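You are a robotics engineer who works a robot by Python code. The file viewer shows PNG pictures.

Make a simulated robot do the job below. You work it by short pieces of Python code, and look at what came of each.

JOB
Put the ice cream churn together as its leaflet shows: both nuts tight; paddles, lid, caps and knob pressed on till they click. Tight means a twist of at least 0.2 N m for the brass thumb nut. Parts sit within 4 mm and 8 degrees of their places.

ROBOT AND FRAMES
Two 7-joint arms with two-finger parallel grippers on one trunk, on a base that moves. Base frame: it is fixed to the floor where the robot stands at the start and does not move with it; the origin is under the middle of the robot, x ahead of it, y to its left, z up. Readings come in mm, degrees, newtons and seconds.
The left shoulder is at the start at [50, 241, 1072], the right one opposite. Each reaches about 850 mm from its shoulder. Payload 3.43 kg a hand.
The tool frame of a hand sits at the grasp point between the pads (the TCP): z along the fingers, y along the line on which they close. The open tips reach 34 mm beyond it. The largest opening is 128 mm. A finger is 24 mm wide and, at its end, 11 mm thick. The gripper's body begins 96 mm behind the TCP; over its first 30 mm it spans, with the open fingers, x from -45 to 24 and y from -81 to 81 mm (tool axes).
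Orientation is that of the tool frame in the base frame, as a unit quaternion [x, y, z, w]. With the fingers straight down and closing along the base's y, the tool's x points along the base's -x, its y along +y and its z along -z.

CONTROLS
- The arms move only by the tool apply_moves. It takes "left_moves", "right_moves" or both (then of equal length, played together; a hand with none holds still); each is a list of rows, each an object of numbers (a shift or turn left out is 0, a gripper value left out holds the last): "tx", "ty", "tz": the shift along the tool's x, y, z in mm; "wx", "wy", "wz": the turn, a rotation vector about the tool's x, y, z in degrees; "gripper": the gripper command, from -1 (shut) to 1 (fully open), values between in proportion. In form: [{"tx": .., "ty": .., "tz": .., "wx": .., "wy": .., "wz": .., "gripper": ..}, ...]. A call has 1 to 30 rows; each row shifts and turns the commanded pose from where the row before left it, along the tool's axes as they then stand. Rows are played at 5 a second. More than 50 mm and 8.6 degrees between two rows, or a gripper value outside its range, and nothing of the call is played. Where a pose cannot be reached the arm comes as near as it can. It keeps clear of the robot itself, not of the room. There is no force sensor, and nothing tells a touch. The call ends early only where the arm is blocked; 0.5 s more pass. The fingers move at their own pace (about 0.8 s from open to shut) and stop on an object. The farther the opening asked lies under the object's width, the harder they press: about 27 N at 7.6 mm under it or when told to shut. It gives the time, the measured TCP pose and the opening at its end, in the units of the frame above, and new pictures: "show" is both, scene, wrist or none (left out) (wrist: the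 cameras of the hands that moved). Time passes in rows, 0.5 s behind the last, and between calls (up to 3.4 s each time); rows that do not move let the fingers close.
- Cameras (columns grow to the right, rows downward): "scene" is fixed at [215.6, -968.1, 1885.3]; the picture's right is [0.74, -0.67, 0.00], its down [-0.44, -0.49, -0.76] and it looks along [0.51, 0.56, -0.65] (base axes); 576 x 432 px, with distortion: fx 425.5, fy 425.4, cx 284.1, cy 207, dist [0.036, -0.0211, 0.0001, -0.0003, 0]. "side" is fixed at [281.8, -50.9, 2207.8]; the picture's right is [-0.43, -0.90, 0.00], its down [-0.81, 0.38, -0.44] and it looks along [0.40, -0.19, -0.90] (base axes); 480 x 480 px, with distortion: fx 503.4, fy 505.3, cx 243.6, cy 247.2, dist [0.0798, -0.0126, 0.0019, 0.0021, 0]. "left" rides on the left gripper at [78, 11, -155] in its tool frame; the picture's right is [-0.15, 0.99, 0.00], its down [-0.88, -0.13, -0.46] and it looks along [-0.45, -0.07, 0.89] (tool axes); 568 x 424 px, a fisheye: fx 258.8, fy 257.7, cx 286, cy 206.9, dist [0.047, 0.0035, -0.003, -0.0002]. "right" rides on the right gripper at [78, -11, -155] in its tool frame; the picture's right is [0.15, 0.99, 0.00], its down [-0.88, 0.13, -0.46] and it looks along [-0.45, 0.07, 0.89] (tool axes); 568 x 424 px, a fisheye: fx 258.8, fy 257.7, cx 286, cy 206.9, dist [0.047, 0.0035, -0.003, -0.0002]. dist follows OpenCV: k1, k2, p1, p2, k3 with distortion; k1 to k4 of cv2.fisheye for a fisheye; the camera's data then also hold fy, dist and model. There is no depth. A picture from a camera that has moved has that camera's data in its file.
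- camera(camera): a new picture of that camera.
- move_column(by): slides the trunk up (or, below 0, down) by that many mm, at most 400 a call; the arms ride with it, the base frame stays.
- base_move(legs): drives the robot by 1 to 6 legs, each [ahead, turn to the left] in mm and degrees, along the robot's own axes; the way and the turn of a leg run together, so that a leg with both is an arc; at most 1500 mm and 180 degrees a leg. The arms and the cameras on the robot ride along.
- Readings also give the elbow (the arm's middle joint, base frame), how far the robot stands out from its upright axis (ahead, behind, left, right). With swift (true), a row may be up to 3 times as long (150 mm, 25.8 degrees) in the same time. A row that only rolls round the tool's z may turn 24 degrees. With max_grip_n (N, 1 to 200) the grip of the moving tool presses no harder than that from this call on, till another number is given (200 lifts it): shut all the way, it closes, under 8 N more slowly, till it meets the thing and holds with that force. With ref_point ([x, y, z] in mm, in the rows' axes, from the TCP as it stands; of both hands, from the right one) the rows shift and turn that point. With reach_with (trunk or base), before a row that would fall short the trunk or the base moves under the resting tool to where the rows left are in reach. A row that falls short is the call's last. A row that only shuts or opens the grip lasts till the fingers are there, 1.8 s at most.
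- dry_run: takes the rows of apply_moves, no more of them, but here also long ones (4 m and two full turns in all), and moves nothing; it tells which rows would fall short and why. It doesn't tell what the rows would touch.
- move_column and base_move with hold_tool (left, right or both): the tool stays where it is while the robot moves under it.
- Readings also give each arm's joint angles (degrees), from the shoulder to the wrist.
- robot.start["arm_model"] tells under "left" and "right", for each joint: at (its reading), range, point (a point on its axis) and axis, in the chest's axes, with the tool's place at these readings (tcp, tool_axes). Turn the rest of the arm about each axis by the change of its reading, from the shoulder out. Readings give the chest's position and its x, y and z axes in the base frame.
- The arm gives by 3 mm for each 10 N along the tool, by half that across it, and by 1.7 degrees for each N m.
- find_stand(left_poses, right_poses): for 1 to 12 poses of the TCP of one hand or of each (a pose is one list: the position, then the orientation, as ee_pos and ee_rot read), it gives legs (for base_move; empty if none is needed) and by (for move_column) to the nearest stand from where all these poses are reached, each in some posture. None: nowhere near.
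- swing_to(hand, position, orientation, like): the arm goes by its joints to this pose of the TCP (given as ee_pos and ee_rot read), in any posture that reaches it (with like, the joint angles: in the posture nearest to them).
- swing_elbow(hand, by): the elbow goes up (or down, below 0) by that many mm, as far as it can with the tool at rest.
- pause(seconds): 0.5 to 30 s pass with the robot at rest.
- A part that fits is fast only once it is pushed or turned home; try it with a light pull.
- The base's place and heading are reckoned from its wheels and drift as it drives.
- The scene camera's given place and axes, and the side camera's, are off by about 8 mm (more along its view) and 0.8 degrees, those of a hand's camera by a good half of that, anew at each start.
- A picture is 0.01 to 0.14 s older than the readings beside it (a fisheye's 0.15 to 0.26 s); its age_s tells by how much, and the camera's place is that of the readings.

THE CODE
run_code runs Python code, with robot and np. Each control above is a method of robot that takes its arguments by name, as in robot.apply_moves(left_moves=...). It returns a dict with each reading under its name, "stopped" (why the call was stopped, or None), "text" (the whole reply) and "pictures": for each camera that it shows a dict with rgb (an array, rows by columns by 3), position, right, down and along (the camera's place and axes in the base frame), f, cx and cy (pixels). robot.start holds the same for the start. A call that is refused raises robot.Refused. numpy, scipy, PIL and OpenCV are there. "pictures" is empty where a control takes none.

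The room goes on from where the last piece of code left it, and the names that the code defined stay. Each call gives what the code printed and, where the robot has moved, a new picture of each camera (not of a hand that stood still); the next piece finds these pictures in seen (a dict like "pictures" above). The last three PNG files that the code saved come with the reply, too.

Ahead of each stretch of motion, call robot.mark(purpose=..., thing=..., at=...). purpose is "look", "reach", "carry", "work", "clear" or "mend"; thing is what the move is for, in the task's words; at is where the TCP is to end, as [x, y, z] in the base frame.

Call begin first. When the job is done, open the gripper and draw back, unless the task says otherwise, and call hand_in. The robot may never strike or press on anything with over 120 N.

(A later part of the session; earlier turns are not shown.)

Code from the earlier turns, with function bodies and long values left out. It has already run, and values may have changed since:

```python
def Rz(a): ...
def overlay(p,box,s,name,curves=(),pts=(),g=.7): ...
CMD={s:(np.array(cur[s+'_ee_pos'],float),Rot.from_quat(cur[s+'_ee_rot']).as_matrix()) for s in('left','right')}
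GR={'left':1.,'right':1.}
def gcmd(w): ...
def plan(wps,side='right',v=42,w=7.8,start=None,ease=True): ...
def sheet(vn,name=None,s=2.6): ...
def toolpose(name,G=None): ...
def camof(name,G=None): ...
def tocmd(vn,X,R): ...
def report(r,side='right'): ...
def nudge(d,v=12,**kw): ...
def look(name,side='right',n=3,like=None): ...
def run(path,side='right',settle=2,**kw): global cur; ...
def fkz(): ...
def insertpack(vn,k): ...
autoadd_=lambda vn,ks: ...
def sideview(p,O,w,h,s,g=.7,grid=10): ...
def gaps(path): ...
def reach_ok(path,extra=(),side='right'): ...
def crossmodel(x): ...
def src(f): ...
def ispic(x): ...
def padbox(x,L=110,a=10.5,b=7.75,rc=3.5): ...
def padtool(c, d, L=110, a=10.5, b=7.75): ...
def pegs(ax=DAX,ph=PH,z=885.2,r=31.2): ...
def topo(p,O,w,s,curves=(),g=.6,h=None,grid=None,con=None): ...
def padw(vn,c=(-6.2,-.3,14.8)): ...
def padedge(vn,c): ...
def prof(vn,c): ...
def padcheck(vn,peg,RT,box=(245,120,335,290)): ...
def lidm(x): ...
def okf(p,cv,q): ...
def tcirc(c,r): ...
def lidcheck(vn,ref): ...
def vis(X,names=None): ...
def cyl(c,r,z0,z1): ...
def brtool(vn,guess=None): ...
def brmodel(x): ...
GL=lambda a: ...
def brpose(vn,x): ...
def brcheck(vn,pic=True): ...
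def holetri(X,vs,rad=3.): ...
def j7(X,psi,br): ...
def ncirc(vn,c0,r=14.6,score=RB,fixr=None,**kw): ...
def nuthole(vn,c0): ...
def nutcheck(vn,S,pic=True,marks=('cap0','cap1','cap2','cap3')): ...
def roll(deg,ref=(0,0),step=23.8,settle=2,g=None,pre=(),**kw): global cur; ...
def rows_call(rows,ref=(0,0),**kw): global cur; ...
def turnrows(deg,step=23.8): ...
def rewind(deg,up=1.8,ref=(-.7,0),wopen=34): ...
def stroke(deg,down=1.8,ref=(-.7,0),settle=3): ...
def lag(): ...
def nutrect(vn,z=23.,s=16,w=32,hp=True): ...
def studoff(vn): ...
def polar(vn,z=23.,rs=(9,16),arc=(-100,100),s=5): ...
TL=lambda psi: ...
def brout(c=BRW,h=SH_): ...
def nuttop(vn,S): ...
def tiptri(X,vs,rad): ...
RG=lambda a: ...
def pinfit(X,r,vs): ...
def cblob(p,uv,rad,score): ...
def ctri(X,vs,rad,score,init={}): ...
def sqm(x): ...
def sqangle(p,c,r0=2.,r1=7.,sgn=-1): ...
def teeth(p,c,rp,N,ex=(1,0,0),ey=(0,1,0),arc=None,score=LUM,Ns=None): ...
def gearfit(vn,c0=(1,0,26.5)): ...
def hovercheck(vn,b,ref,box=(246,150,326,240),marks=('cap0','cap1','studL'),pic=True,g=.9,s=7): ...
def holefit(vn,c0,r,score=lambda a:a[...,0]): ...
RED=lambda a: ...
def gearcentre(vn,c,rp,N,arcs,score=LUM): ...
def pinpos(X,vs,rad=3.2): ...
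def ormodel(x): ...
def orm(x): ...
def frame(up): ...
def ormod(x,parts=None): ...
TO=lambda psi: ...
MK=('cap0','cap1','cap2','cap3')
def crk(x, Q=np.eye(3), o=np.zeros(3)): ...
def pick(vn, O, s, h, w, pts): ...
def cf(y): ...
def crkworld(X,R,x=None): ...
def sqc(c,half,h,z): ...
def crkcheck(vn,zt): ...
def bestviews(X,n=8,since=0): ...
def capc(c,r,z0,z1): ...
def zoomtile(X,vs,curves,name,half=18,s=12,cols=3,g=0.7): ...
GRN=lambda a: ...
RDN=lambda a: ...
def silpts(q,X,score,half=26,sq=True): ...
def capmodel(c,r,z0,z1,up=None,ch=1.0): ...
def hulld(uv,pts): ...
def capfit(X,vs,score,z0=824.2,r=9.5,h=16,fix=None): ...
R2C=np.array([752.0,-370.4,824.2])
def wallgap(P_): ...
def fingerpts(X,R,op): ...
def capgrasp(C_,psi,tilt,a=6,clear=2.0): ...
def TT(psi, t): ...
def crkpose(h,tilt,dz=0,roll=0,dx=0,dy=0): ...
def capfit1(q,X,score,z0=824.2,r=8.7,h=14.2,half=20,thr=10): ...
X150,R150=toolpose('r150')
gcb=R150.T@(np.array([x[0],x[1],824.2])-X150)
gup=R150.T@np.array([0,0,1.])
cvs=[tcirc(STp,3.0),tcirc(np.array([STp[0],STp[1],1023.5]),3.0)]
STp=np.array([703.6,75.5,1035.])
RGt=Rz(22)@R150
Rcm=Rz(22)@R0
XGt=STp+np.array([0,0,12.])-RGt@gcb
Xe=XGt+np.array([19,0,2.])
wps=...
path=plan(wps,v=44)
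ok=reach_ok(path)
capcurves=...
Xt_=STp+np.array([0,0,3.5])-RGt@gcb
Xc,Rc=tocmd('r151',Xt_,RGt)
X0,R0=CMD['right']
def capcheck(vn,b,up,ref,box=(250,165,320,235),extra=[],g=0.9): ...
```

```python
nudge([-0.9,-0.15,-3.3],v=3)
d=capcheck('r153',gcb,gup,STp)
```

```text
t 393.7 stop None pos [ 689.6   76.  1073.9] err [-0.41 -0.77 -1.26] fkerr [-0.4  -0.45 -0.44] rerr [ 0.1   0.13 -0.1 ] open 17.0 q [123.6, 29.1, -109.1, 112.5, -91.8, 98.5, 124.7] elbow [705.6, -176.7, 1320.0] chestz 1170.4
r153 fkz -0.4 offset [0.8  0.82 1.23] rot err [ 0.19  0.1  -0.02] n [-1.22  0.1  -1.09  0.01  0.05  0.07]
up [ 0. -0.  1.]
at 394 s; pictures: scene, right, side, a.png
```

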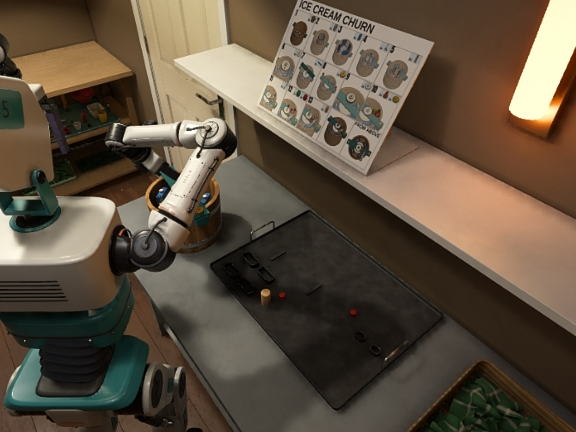

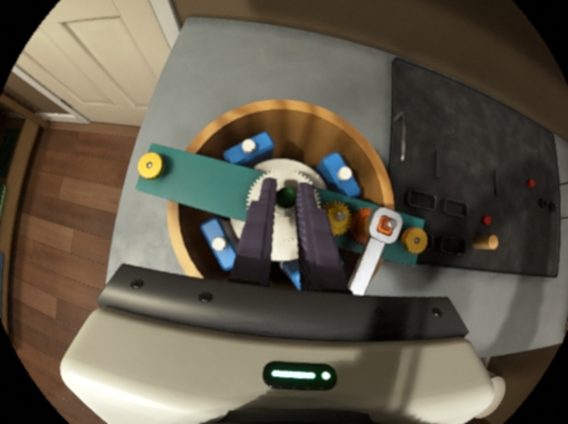

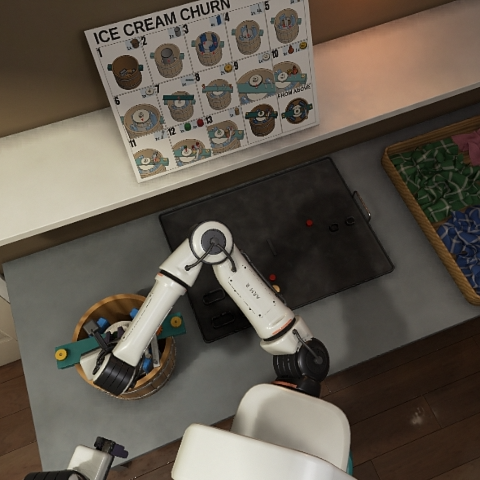

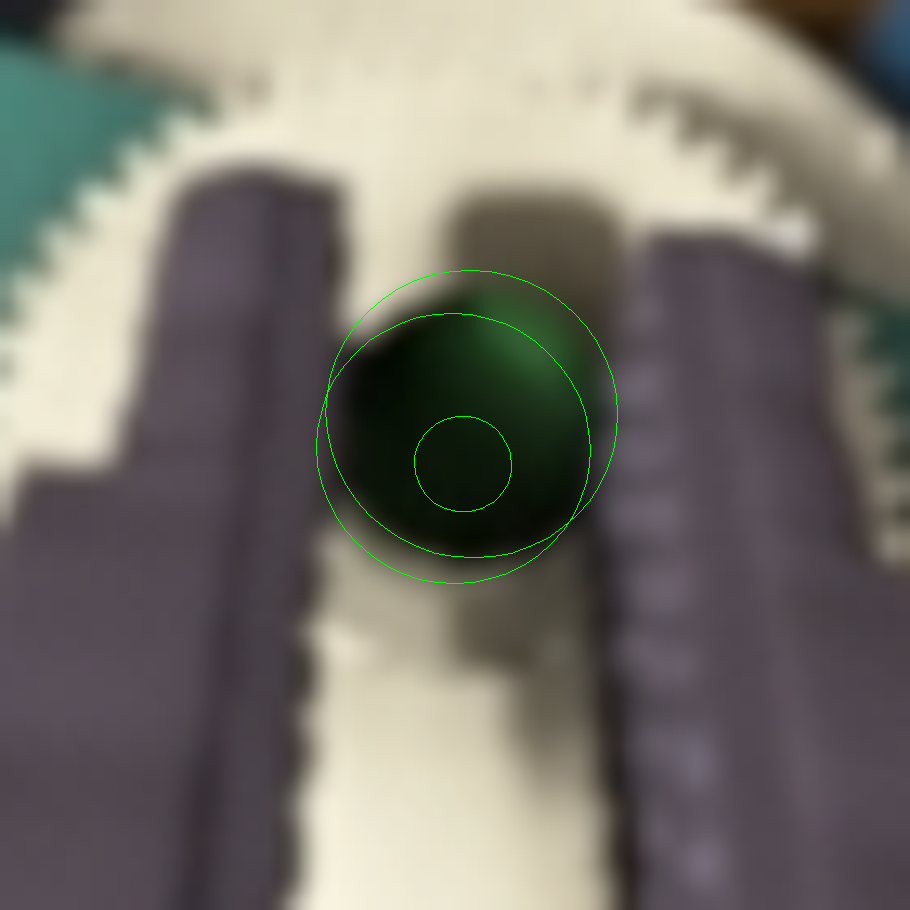

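```python
X0,R0=CMD['right']
run(plan([(X0+np.array([-0.7,-0.6,-1.2]),R0),(X0+np.array([-0.7,-0.6,-5.5]),R0)],v=2.5))
d=capcheck('r154',gcb,gup,STp)
```

```text
t 395.0 stop None pos [ 689.5   74.5 1068.9] err [ 0.19 -1.67 -0.76] fkerr [ 0.85 -1.43 -0.67] rerr [ 0.1   0.13 -0.1 ] open 17.0 q [123.1, 29.3, -109.5, 113.1, -92.4, 98.2, 125.4] elbow [705.2, -176.3, 1314.8] chestz 1170.4
r154 fkz -0.7 offset [ 0.82 -0.58 -4.6 ] rot err [0.21 0.15 0.03] n [-1.49  0.17 -1.23  0.03  0.04  0.05]
up [ 0. -0.  1.]
at 395 s; pictures: scene, right, side, a.png
```

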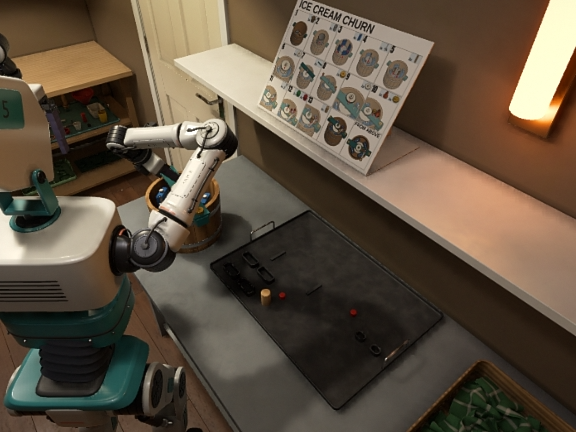

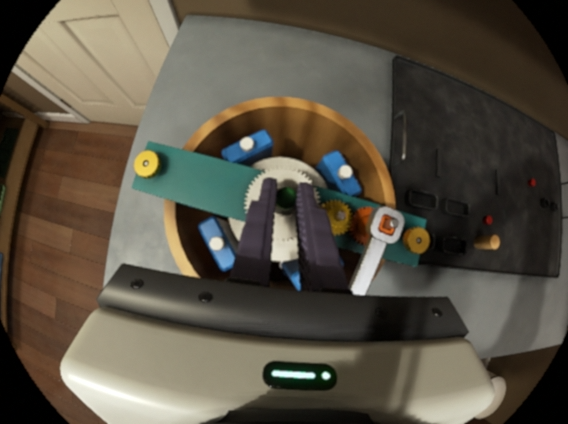

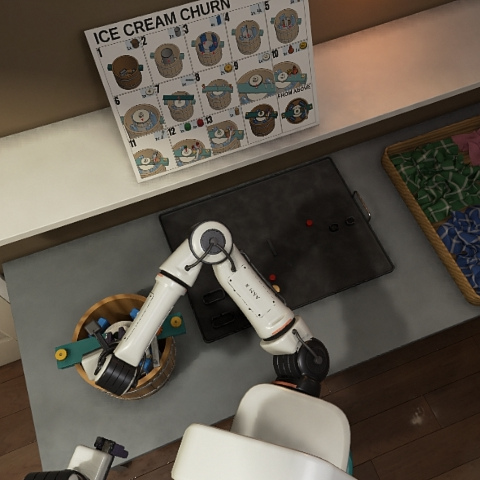

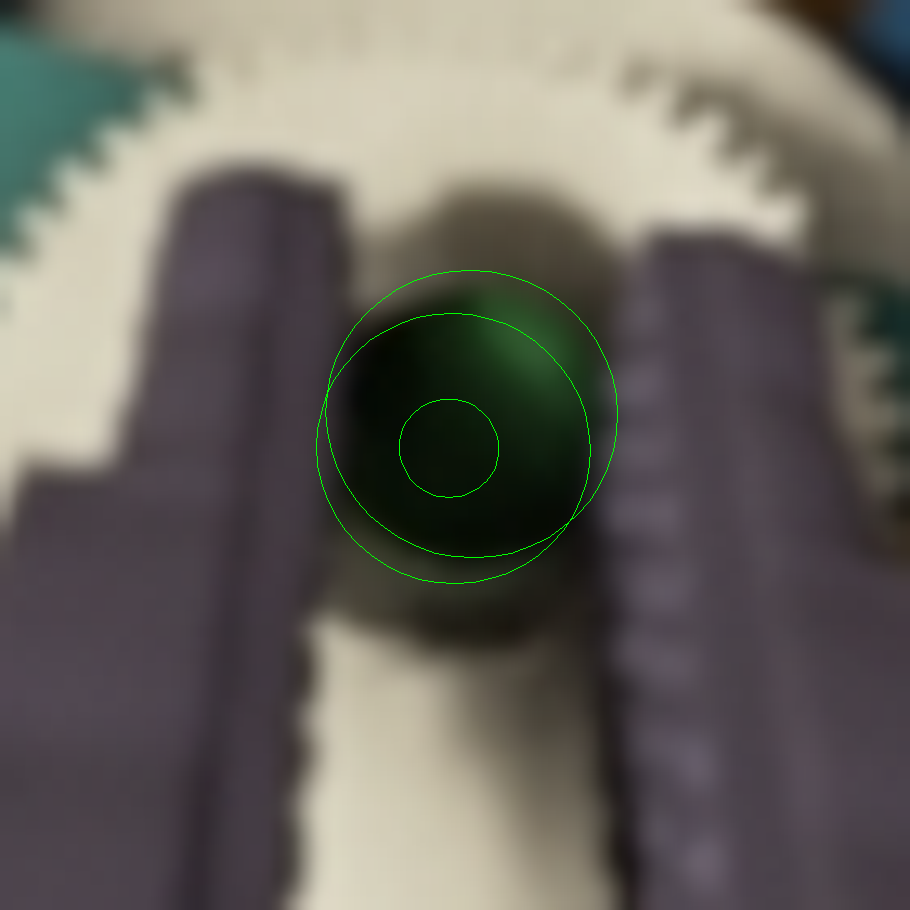

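```python
robot.mark(purpose='work',thing='green cap',at=[float(v) for v in CMD['right'][0]+np.array([1,0,-15.])])
nudge([-0.2,0.2,-8],v=3)
d=capcheck('r155',gcb,gup,STp)
```

```text
t 396.1 stop None pos [ 688.3   75.8 1063.6] err [-0.81 -0.57  1.94] fkerr [0.15 0.11 1.9 ] rerr [ 0.31 -0.46 -0.39] open 17.0 q [122.4, 28.7, -109.8, 113.3, -93.3, 98.1, 126.5] elbow [705.2, -176.4, 1314.5] chestz 1169.5
r155 fkz 1.9 offset [ 0.14  0.37 -9.65] rot err [ 0.27 -0.38 -0.18] n [-1.29 -0.36 -1.24 -0.01  0.05  0.09]
up [-0.01 -0.    1.  ]
at 396 s; pictures: scene, right, side, a.png
```

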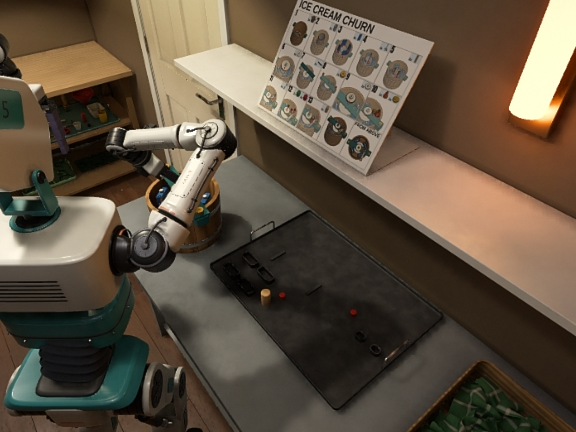

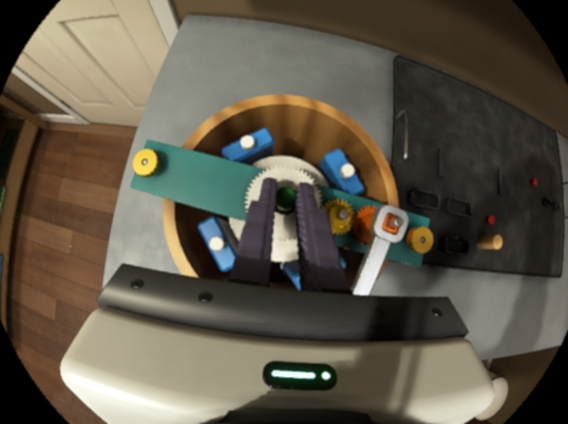

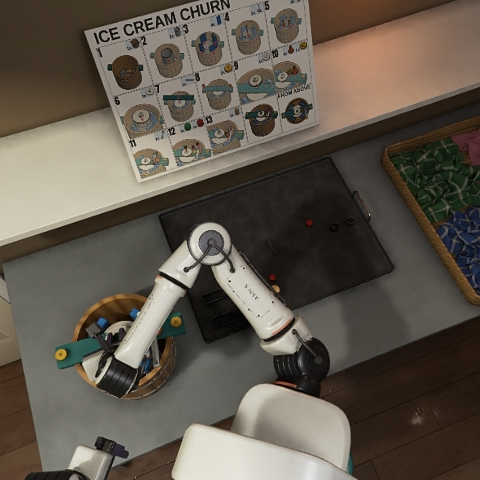

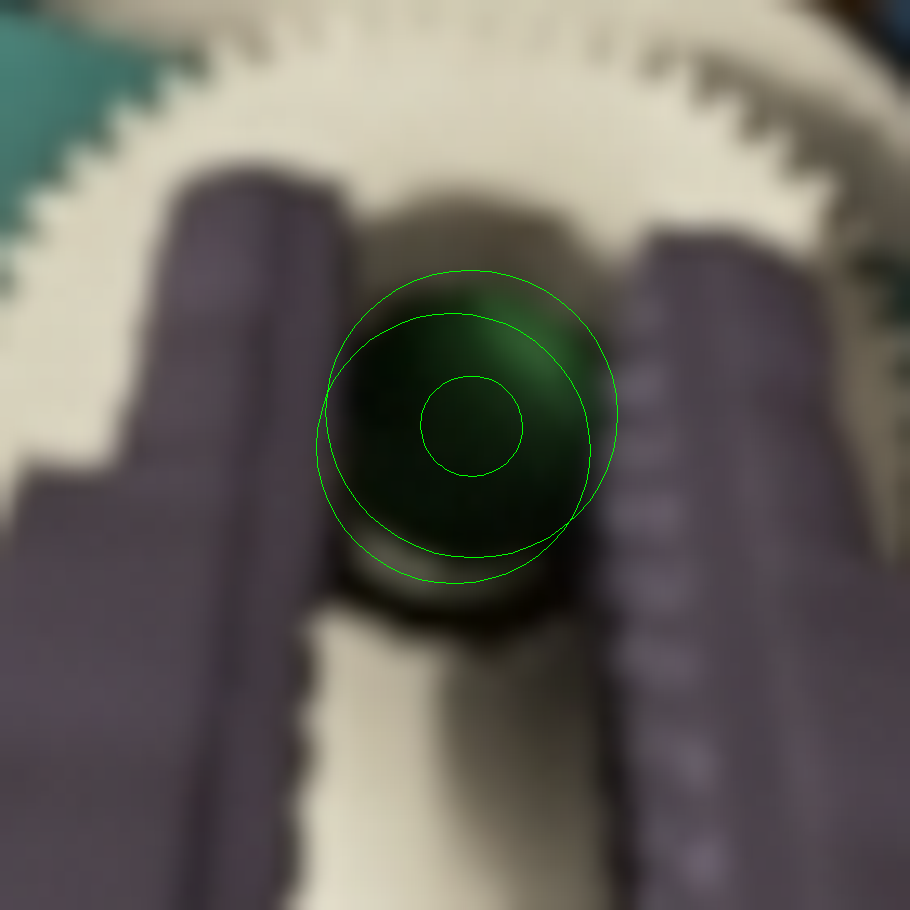

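```python
nudge([0.5,0,-3],v=3)
d=capcheck('r156',gcb,gup,STp)
nudge([0.5,0,-3],v=3)
d=capcheck('r157',gcb,gup,STp)
```

```text
t 397.0 stop None pos [ 688.2   75.6 1061.7] err [-1.41 -0.77  3.04] fkerr [ 0.28 -0.68  3.8 ] rerr [ 0.17 -0.46 -0.31] open 17.0 q [122.3, 28.8, -109.9, 113.3, -93.3, 98.1, 126.4] elbow [707.7, -172.9, 1314.5] chestz 1169.4
r156 fkz 3.8 offset [  0.41  -0.15 -10.63] rot err [ 0.18 -0.39 -0.22] n [-1.74 -0.06 -0.51  0.01  0.04  0.06]
up [-0.01 -0.    1.  ]
t 397.9 stop None pos [ 688.2   75.5 1061.6] err [-1.91 -0.87  5.94] fkerr [-0.25 -0.55  6.23] rerr [ 0.35 -0.6  -0.5 ] open 17.0 q [122.2, 28.8, -109.9, 113.5, -93.6, 98.1, 126.6] elbow [703.9, -175.2, 1314.5] chestz 1170.5
r157 fkz 6.2 offset [  0.58  -0.1  -10.69] rot err [ 0.28 -0.57 -0.3 ] n [-1.29 -0.4  -0.48  0.    0.03  0.06]
up [-0.01 -0.    1.  ]
at 398 s; pictures: scene, side, a.png
```

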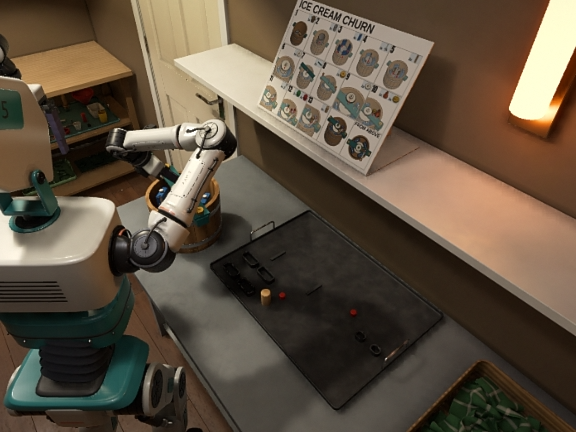

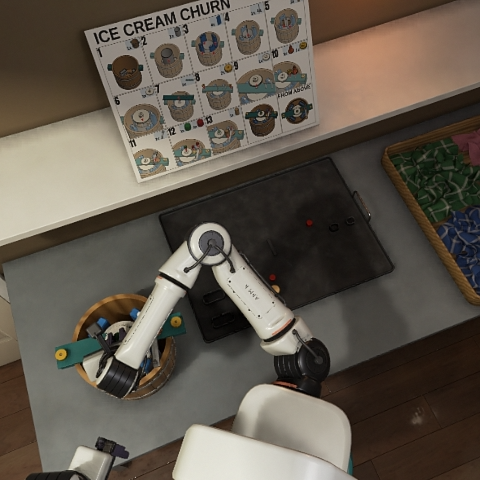

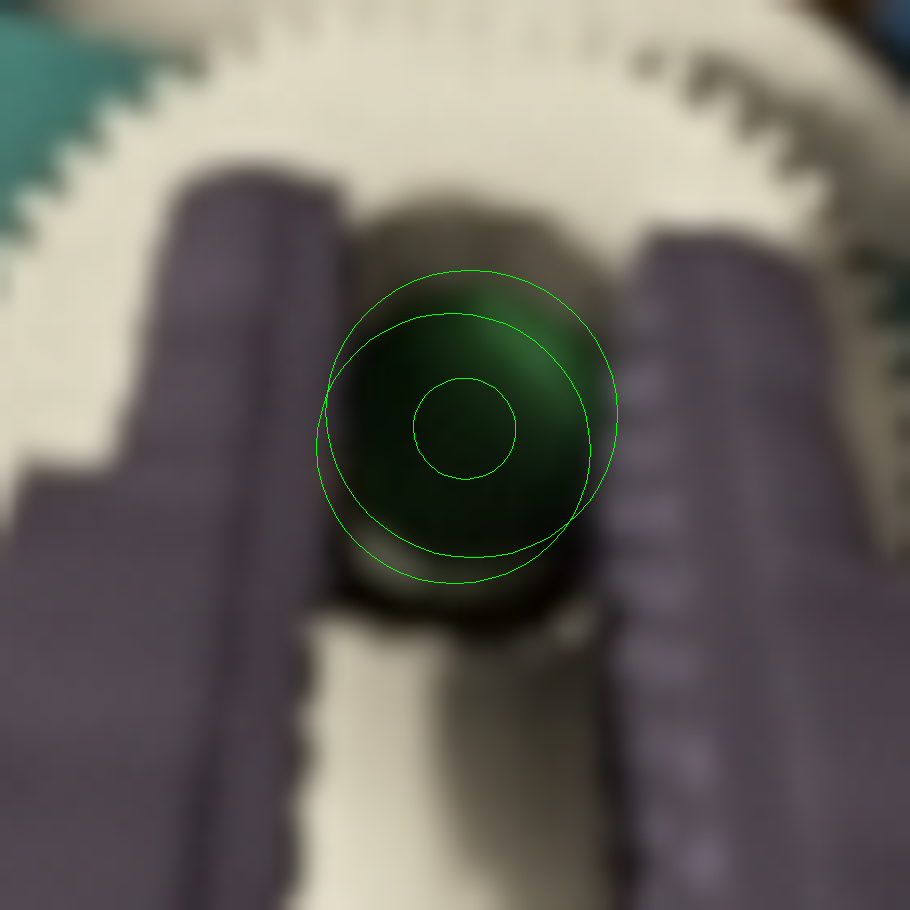

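```python
nudge([-1.2,0,9.3],v=4)
d=capcheck('r158',gcb,gup,STp)
```

```text
t 399.0 stop None pos [ 688.3   75.7 1061.9] err [-0.61 -0.67 -3.06] fkerr [ 0.07 -0.78 -1.89] rerr [ 0.17  0.02 -0.32] open 17.0 q [122.3, 28.8, -109.7, 113.2, -93.0, 98.2, 126.2] elbow [705.2, -177.1, 1312.2] chestz 1169.5
r158 fkz -1.9 offset [  0.37  -0.16 -10.5 ] rot err [ 0.06 -0.   -0.22] n [-1.12 -0.57 -0.73 -0.01  0.02  0.05]
up [-0.  0.  1.]
at 399 s; pictures: scene, side, a.png
```

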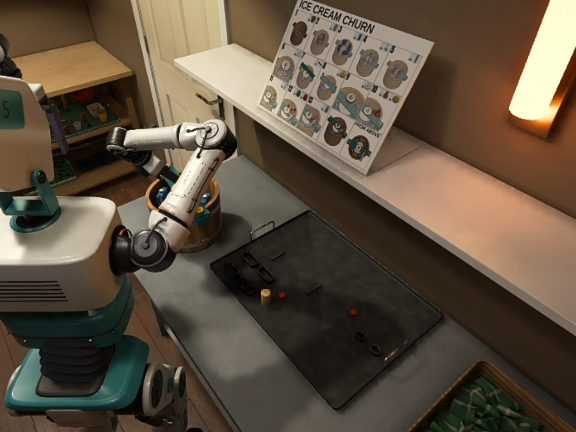

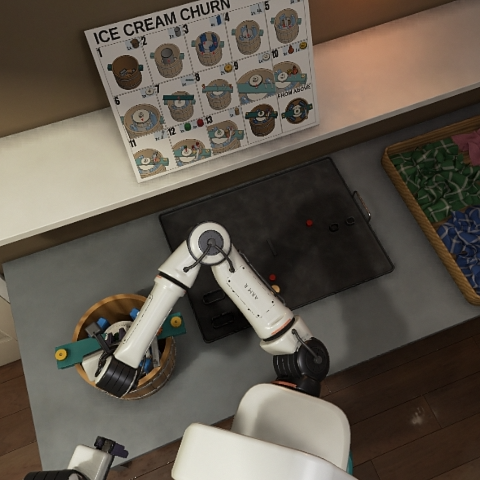

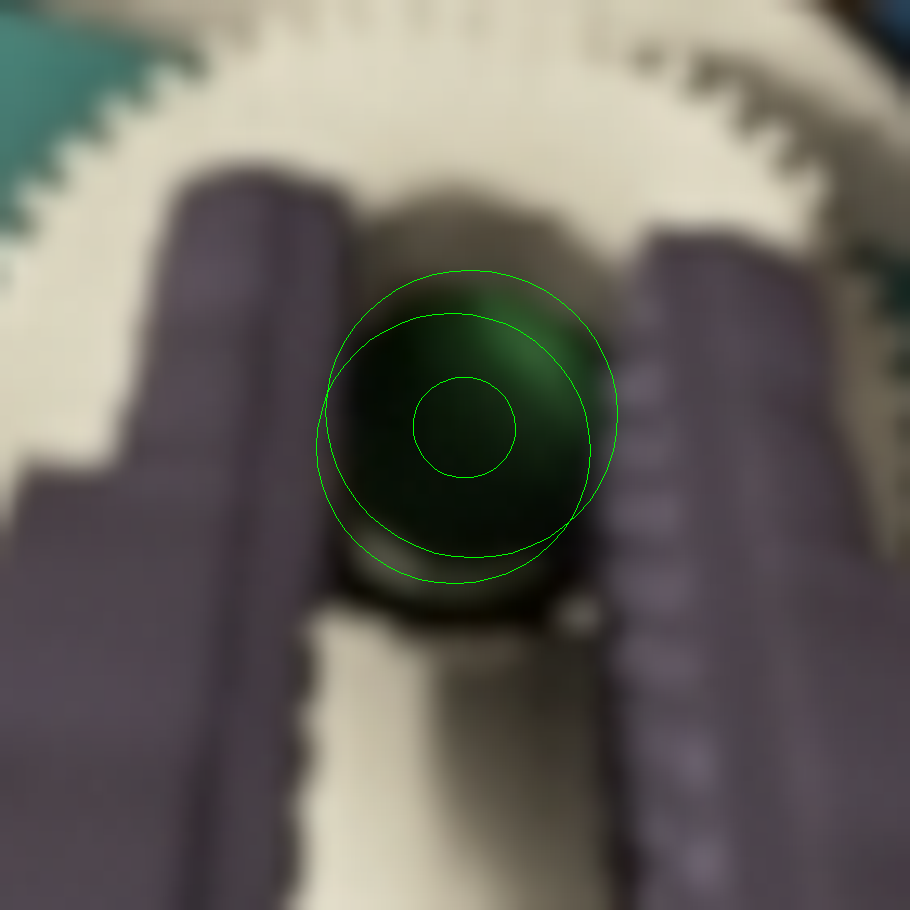

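```python
nudge([-0.3,0,2.0],v=3)
d=capcheck('r159',gcb,gup,STp)
```

```text
t 399.7 stop None pos [ 688.8   75.3 1061.8] err [ 0.19 -1.07 -5.16] fkerr [ 0.53 -0.64 -2.58] rerr [-0.08  0.02 -0.28] open 17.0 q [122.4, 28.8, -109.6, 113.0, -92.8, 98.3, 125.9] elbow [707.7, -175.2, 1313.1] chestz 1169.6
r159 fkz -2.6 offset [ 0.31 -0.05 -9.89] rot err [-0.09  0.02 -0.16] n [-1.03 -0.14 -1.28  0.01  0.02  0.05]
up [-0.  0.  1.]
at 400 s; pictures: scene, side, a.png
```

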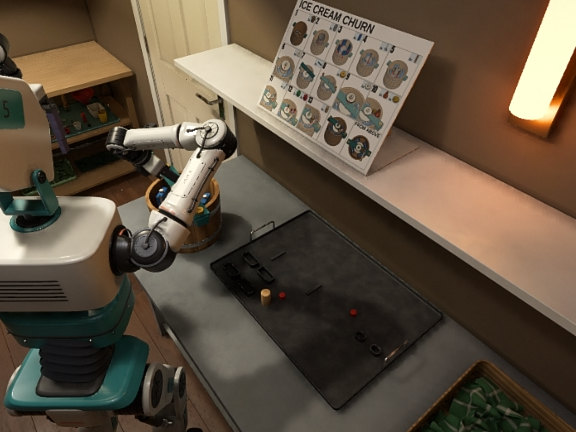

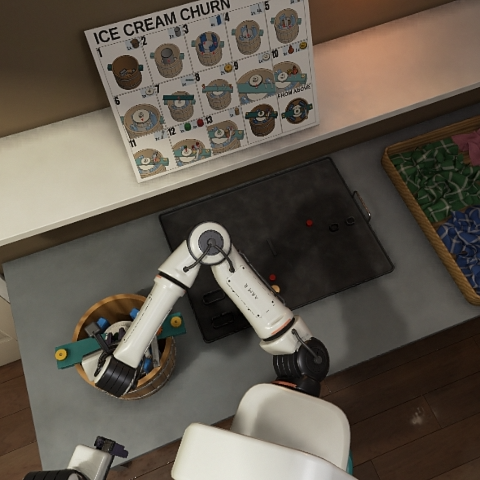

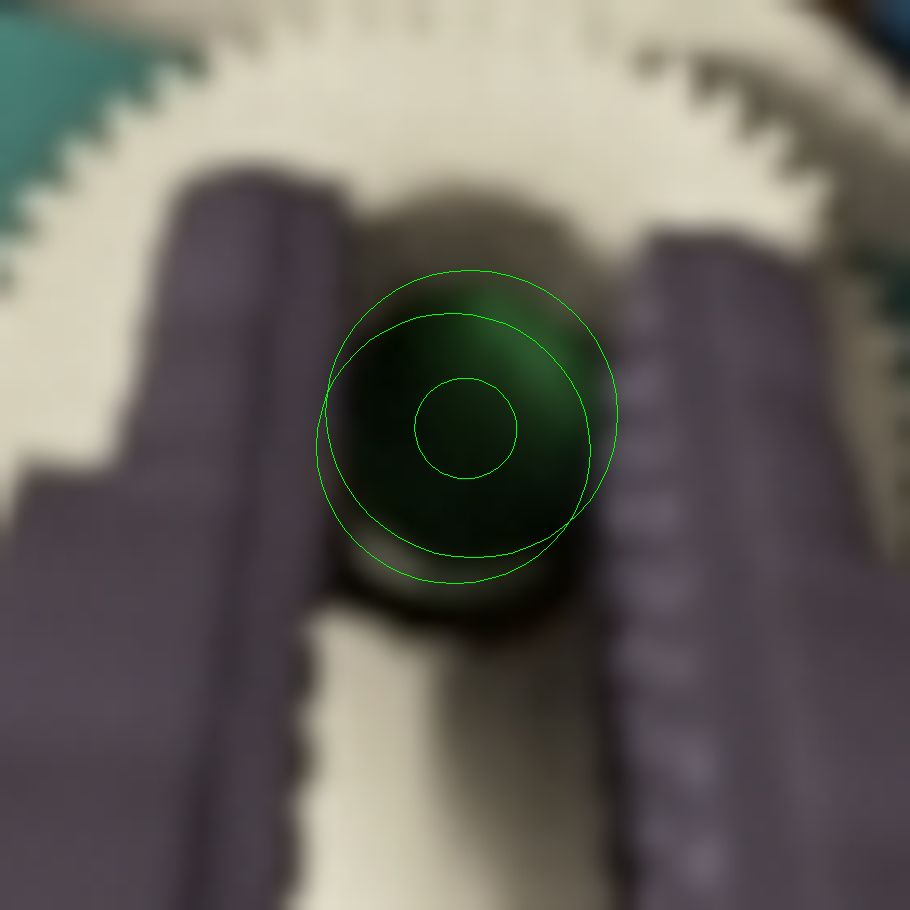

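```python
KN=np.array([705,-353,848.])
for t in bestviews(KN,10): print('  ',round(t[0]),t[1:])
zoomtile(KN,['r73','r72','r75','r35','r151','r22'],capc(KN,14,824.2,870),'a.png',half=36,s=6)
```

```text
305 ('r73', array([ 29., 172.]), 34, -164)
   306 ('r74', array([ 31., 171.]), 34, -164)
   315 ('r72', array([ 44., 162.]), 37, -165)
   318 ('r75', array([ 49., 162.]), 38, -164)
   340 ('r35', array([321., 229.]), 57, -158)
   352 ('r16', array([416., 166.]), 57, -114)
   361 ('r22', array([347., 144.]), 71, -129)
   387 ('r5', array([145., 156.]), 71, 142)
   390 ('r30', array([335., 193.]), 64, -149)
   395 ('r15', array([401., 156.]), 61, -115)
at 400 s; pictures: a.png
```

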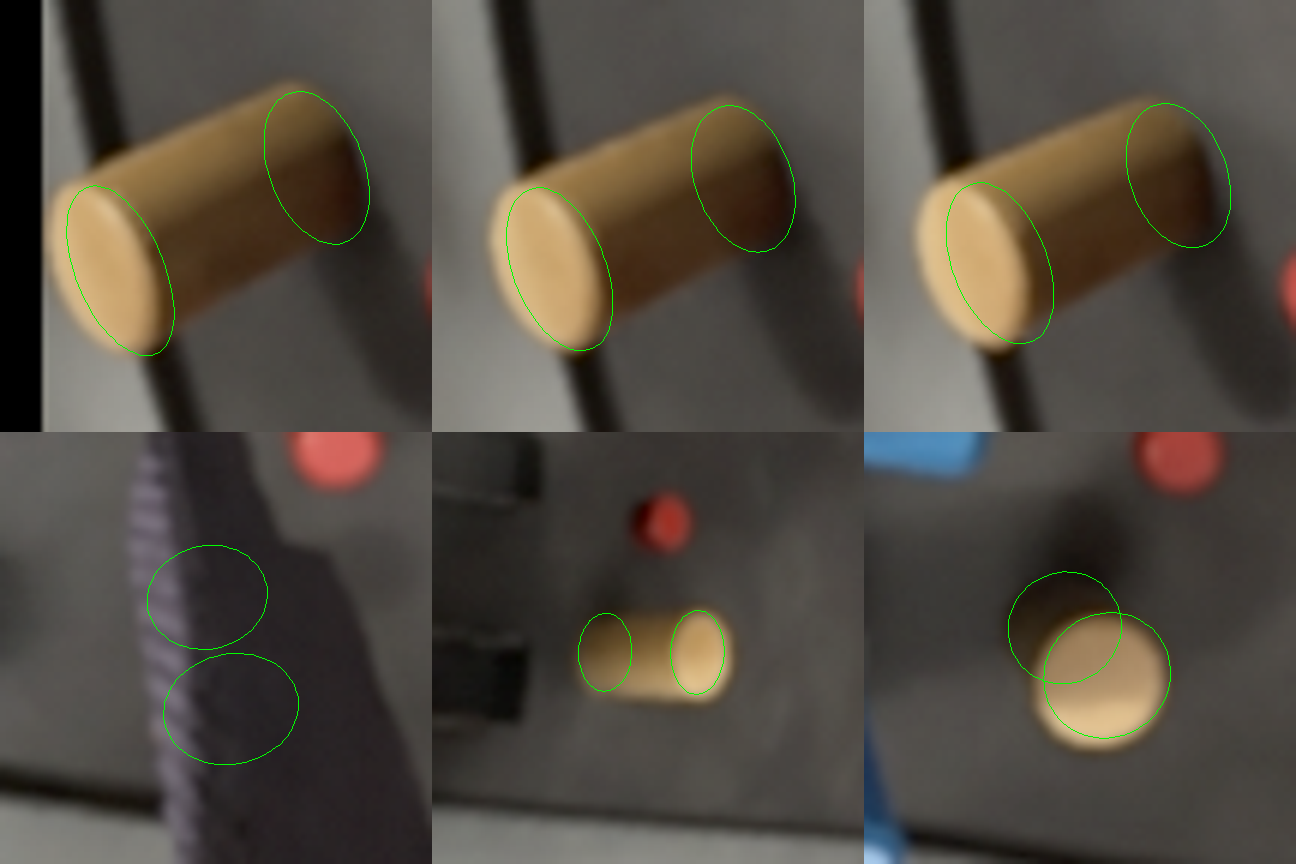

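```python
KN=np.array([703.5,-353,824.2])
X0,R0=CMD['right']
XR2,RR2=capgrasp(R2C,10,11,a=7.5,clear=2.2)
XR2h=XR2+np.array([0,0,42.])
Xs=X0+np.array([0.3,0,-4.5])
g_old=GR['right']; GR['right']=gcmd(28)
def route2(Xs):
    return [(Xs+np.array([-6,0,30.]),R0,28),(np.array([745,20,1112.]),TT(2,31),28),(np.array([815,-110,1060.]),TT(4,24),28),(np.array([825,-250,985.]),TT(7,17),28),(np.array([775,-350,925.]),TT(10,12),28),(XR2h,RR2,28)]
path=plan(route2(Xs),v=44,start=(Xs,R0))
GR['right']=g_old
print(len(path)); gaps(path); ok=reach_ok(path,extra=[(XR2,RR2)])
for X,R,g in path:
    print(np.round(X),'tip',np.round(X+R@np.array([-12,0,34.5])),'wrist',np.round(X-236*R[:,2]),round(np.linalg.norm(X-236*R[:,2]-np.array([447,-268,1171]))))
```

```text
15
rows 15 shelf/wall gaps: hand 26 wrist 73
every row is in reach
[ 683.   76. 1088.] tip [ 693.   76. 1052.] wrist [ 548.   77. 1281.] 376
[ 709.   55. 1107.] tip [ 718.   55. 1071.] wrist [ 581.   53. 1305.] 373
[ 740.   26. 1112.] tip [ 748.   26. 1076.] wrist [ 618.   22. 1313.] 365
[ 766.   -8. 1107.] tip [ 773.   -8. 1071.] wrist [ 651.  -13. 1313.] 356
[ 789.  -42. 1094.] tip [ 794.  -42. 1058.] wrist [ 680.  -48. 1303.] 347
[ 806.  -77. 1076.] tip [ 810.  -77. 1040.] wrist [ 704.  -84. 1289.] 338
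[ 816. -115. 1058.] tip [ 819. -115. 1021.] wrist [ 721. -122. 1274.] 327
[ 820. -154. 1039.] tip [ 822. -153. 1002.] wrist [ 732. -161. 1258.] 317
[ 823. -191. 1018.] tip [ 823. -191.  982.] wrist [ 743. -199. 1240.] 311
[ 825. -229.  997.] tip [ 824. -229.  961.] wrist [ 752. -237. 1221.] 311
[ 823. -266.  976.] tip [ 821. -267.  939.] wrist [ 758. -275. 1203.] 312
[ 809. -302.  956.] tip [ 806. -302.  920.] wrist [ 750. -310. 1185.] 307
[ 788. -334.  937.] tip [ 784. -335.  901.] wrist [ 736. -342. 1167.] 298
[ 763. -361.  915.] tip [ 758. -362.  879.] wrist [ 717. -369. 1146.] 289
[ 750. -371.  905.] tip [ 745. -372.  868.] wrist [ 705. -379. 1136.] 283
at 400 s; pictures: scene, side
```

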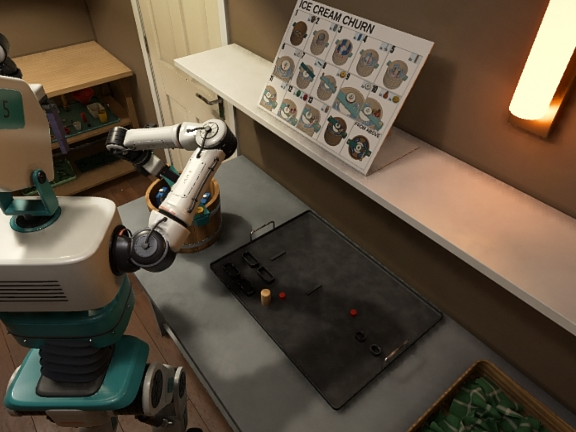

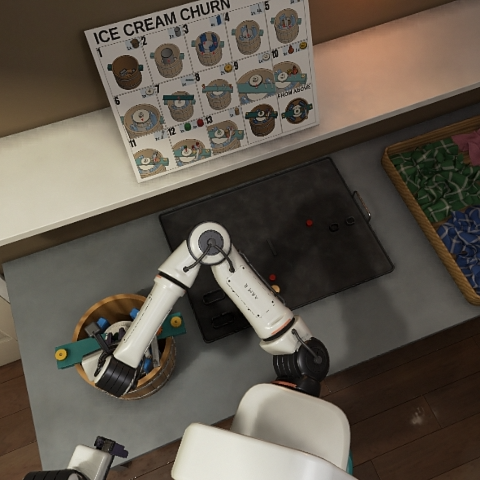

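```python
nudge([0.3,0,-4.8],v=4)
d=capcheck('r160',gcb,gup,STp)
robot.mark(purpose='clear',thing='green cap',at=[float(v) for v in CMD['right'][0]+np.array([-6,0,30.])])
r=robot.apply_moves(right_moves=[{'gripper':gcmd(28)}]); GR['right']=gcmd(28); report(r)
Xs=CMD['right'][0].copy()
path=plan(route2(Xs),v=44)
run(path[:1],settle=1)
hovercheck('r161',gcb,STp,marks=MK,pic=False)
p=camof('r161')
overlay(p,(250,150,330,230),11,'a.png',curves=capc(STp,9,1024.4,1038.4),g=0.9)
```

```text
t 400.6 stop None pos [ 689.1   74.8 1062.4] err [ 0.19 -1.57  0.24] fkerr [ 0.16 -0.64  1.21] rerr [ 0.24 -0.09 -0.17] open 17.0 q [122.3, 29.0, -109.6, 113.5, -93.3, 98.1, 126.3] elbow [709.1, -175.2, 1313.2] chestz 1169.7
r160 fkz 1.2 offset [  0.33  -0.34 -10.42] rot err [ 0.2  -0.11 -0.07] n [-1.02 -0.23 -1.32  0.01  0.03  0.05]
up [-0. -0.  1.]
t 401.4 stop None pos [ 689.6   75.8 1060. ] err [ 0.69 -0.57 -2.16] fkerr [-0.01 -0.59 -1.32] rerr [-0.19  0.02 -0.31] open 27.9 q [122.0, 28.9, -109.7, 113.2, -93.1, 98.0, 126.0] elbow [708.9, -174.8, 1315.1] chestz 1169.6
t 402.2 stop None pos [ 685.7   74.7 1086.2] err [ 2.48 -1.67 -1.13] fkerr [ 1.09 -1.29 -0.81] rerr [-0.19  0.13 -0.31] open 27.9 q [124.3, 28.8, -107.5, 112.1, -90.3, 100.2, 124.3] elbow [702.4, -174.5, 1321.1] chestz 1169.6
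r161 fkz -0.8 offset [-4.94 -0.72 12.83] rot err [-0.14  0.22 -0.11] n [-2.01 -0.26 -1.31  0.01  0.08  0.04]
at 402 s; pictures: scene, right, side, a.png
```

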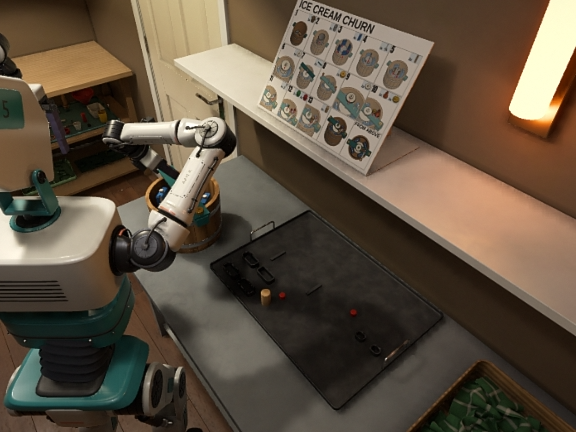

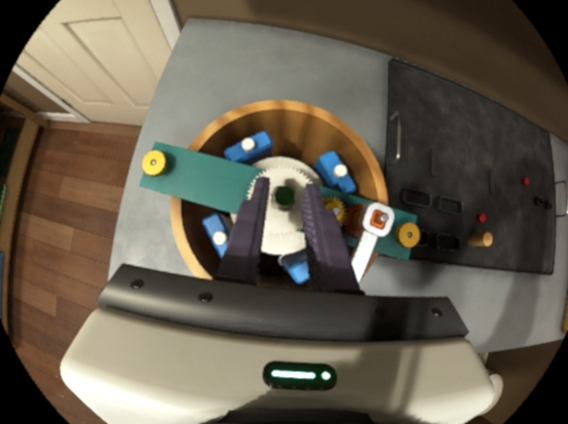

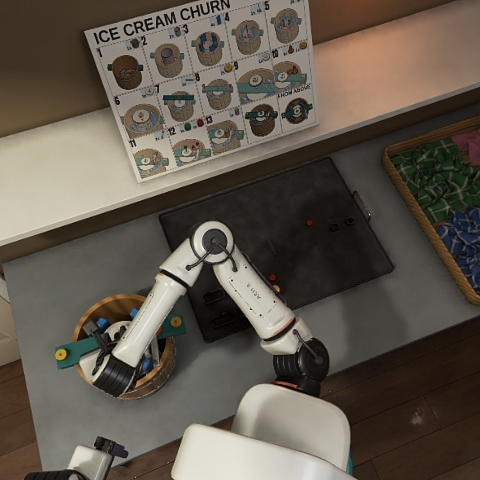

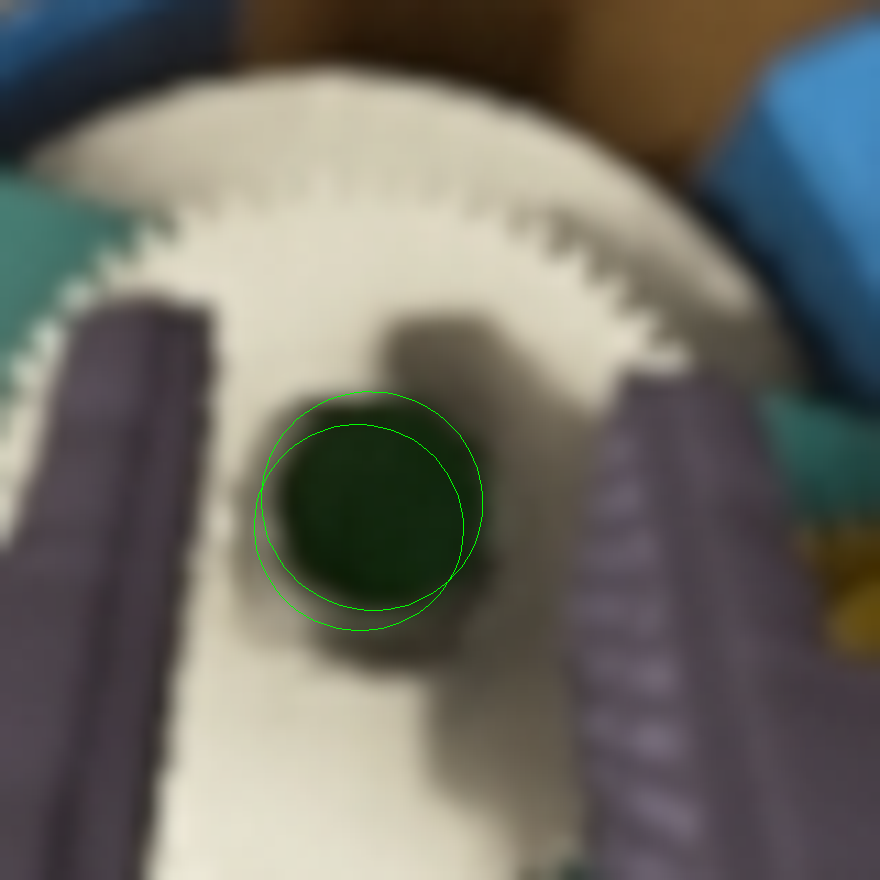

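```python
robot.mark(purpose='reach',thing='red cap',at=[float(v) for v in XR2])
run(path[1:],settle=3)
look('r162')
p=camof('r162'); X,R=toolpose('r162'); print(X-XR2h,fkz())
x,ps=capfit1(p,R2C+np.array([0,0,8]),RDN)
overlay(p,(230,130,350,250),7.5,'a.png',curves=capc(x,9,824.2,838.2)+capc(KN,14,824.2,871),g=0.8)
```

```text
t 405.6 stop None pos [ 749.8 -372.6  903.6] err [ 0.07 -1.8  -0.96] fkerr [ 0.16 -0.74 -0.69] rerr [-0.15  0.05 -0.1 ] open 27.9 q [111.5, 139.2, -104.7, 132.2, -108.2, 91.3, 31.7] elbow [471.9, -562.1, 1083.4] chestz 1170.4
[-0.02 -0.66 -0.53] -0.6895897349932056
[ 751.92 -370.28    8.64] 60 0.3
at 406 s; pictures: scene, right, side, a.png
```

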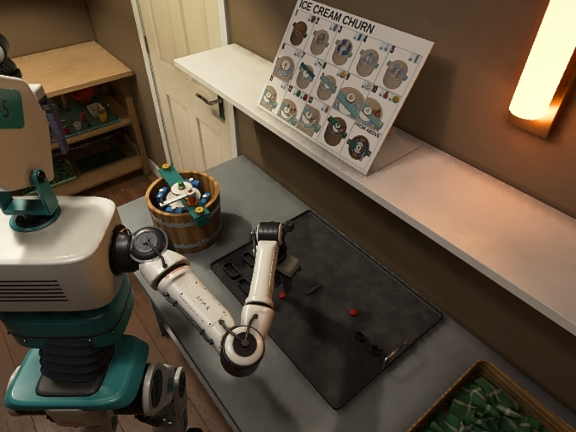

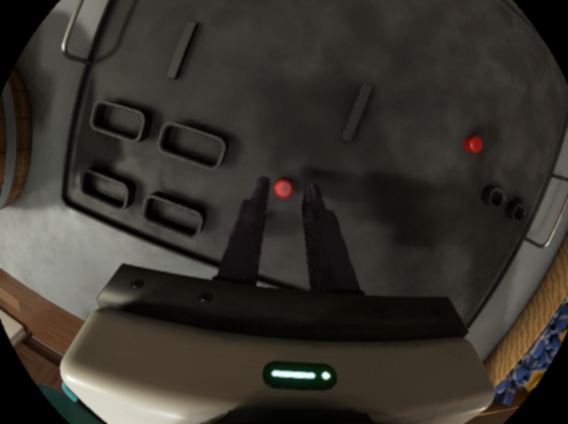

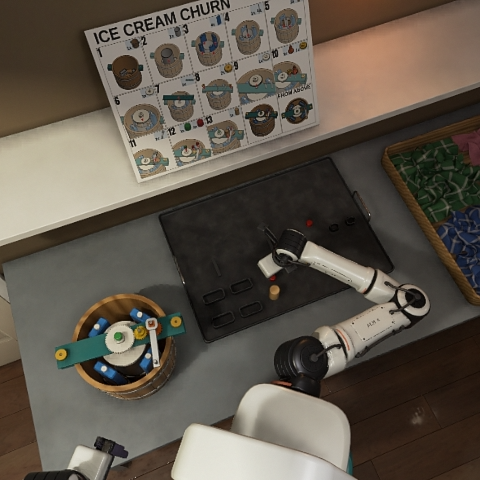

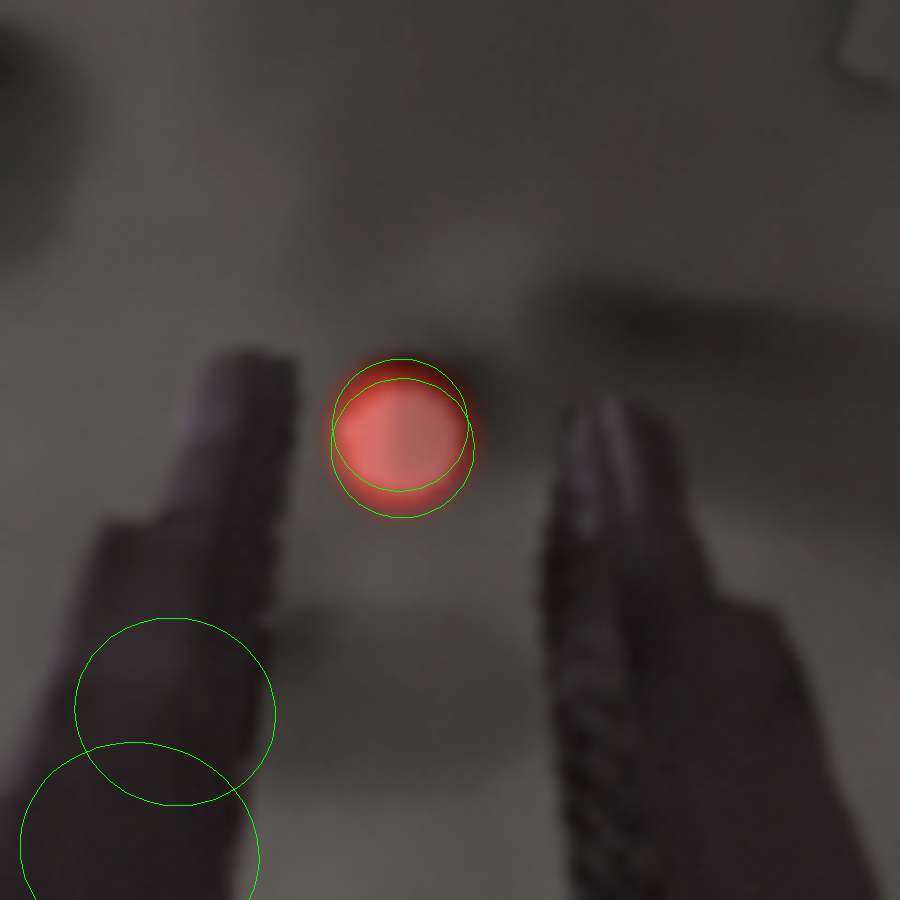

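```python
R2C=np.array([x[0],x[1],824.2])
XR2,RR2=capgrasp(R2C,10,11,a=7.5,clear=2.4)
Xc,Rc=tocmd('r162',XR2,RR2)
run(plan([(Xc,Rc)],v=16))
look('r163')
p=camof('r163'); X,R=toolpose('r163'); print(X-XR2,fkz())
x,ps=capfit1(p,R2C+np.array([0,0,8]),RDN)
print('cap bottom in tool',R.T@(np.array([x[0],x[1],824.2])-X))
overlay(p,(245,155,325,235),11,'a.png',curves=capc(x,9,824.2,838.2),g=0.8)
```

```text
t 406.9 stop None pos [ 749.1 -371.7  861.2] err [-0.57 -1.68 -2.09] fkerr [ 0.01 -1.23 -2.99] rerr [-0.26 -0.01 -0.32] open 27.9 q [103.8, 137.7, -111.9, 130.4, -112.1, 78.3, 34.2] elbow [473.3, -569.5, 1114.7] chestz 1172.2
[-0.37 -0.32 -1.58] -2.9925029305220505
[ 751.92 -370.53    8.34] 60 0.43
cap bottom in tool [-4.41 -0.08 36.81]
at 407 s; pictures: scene, right, side, a.png
```

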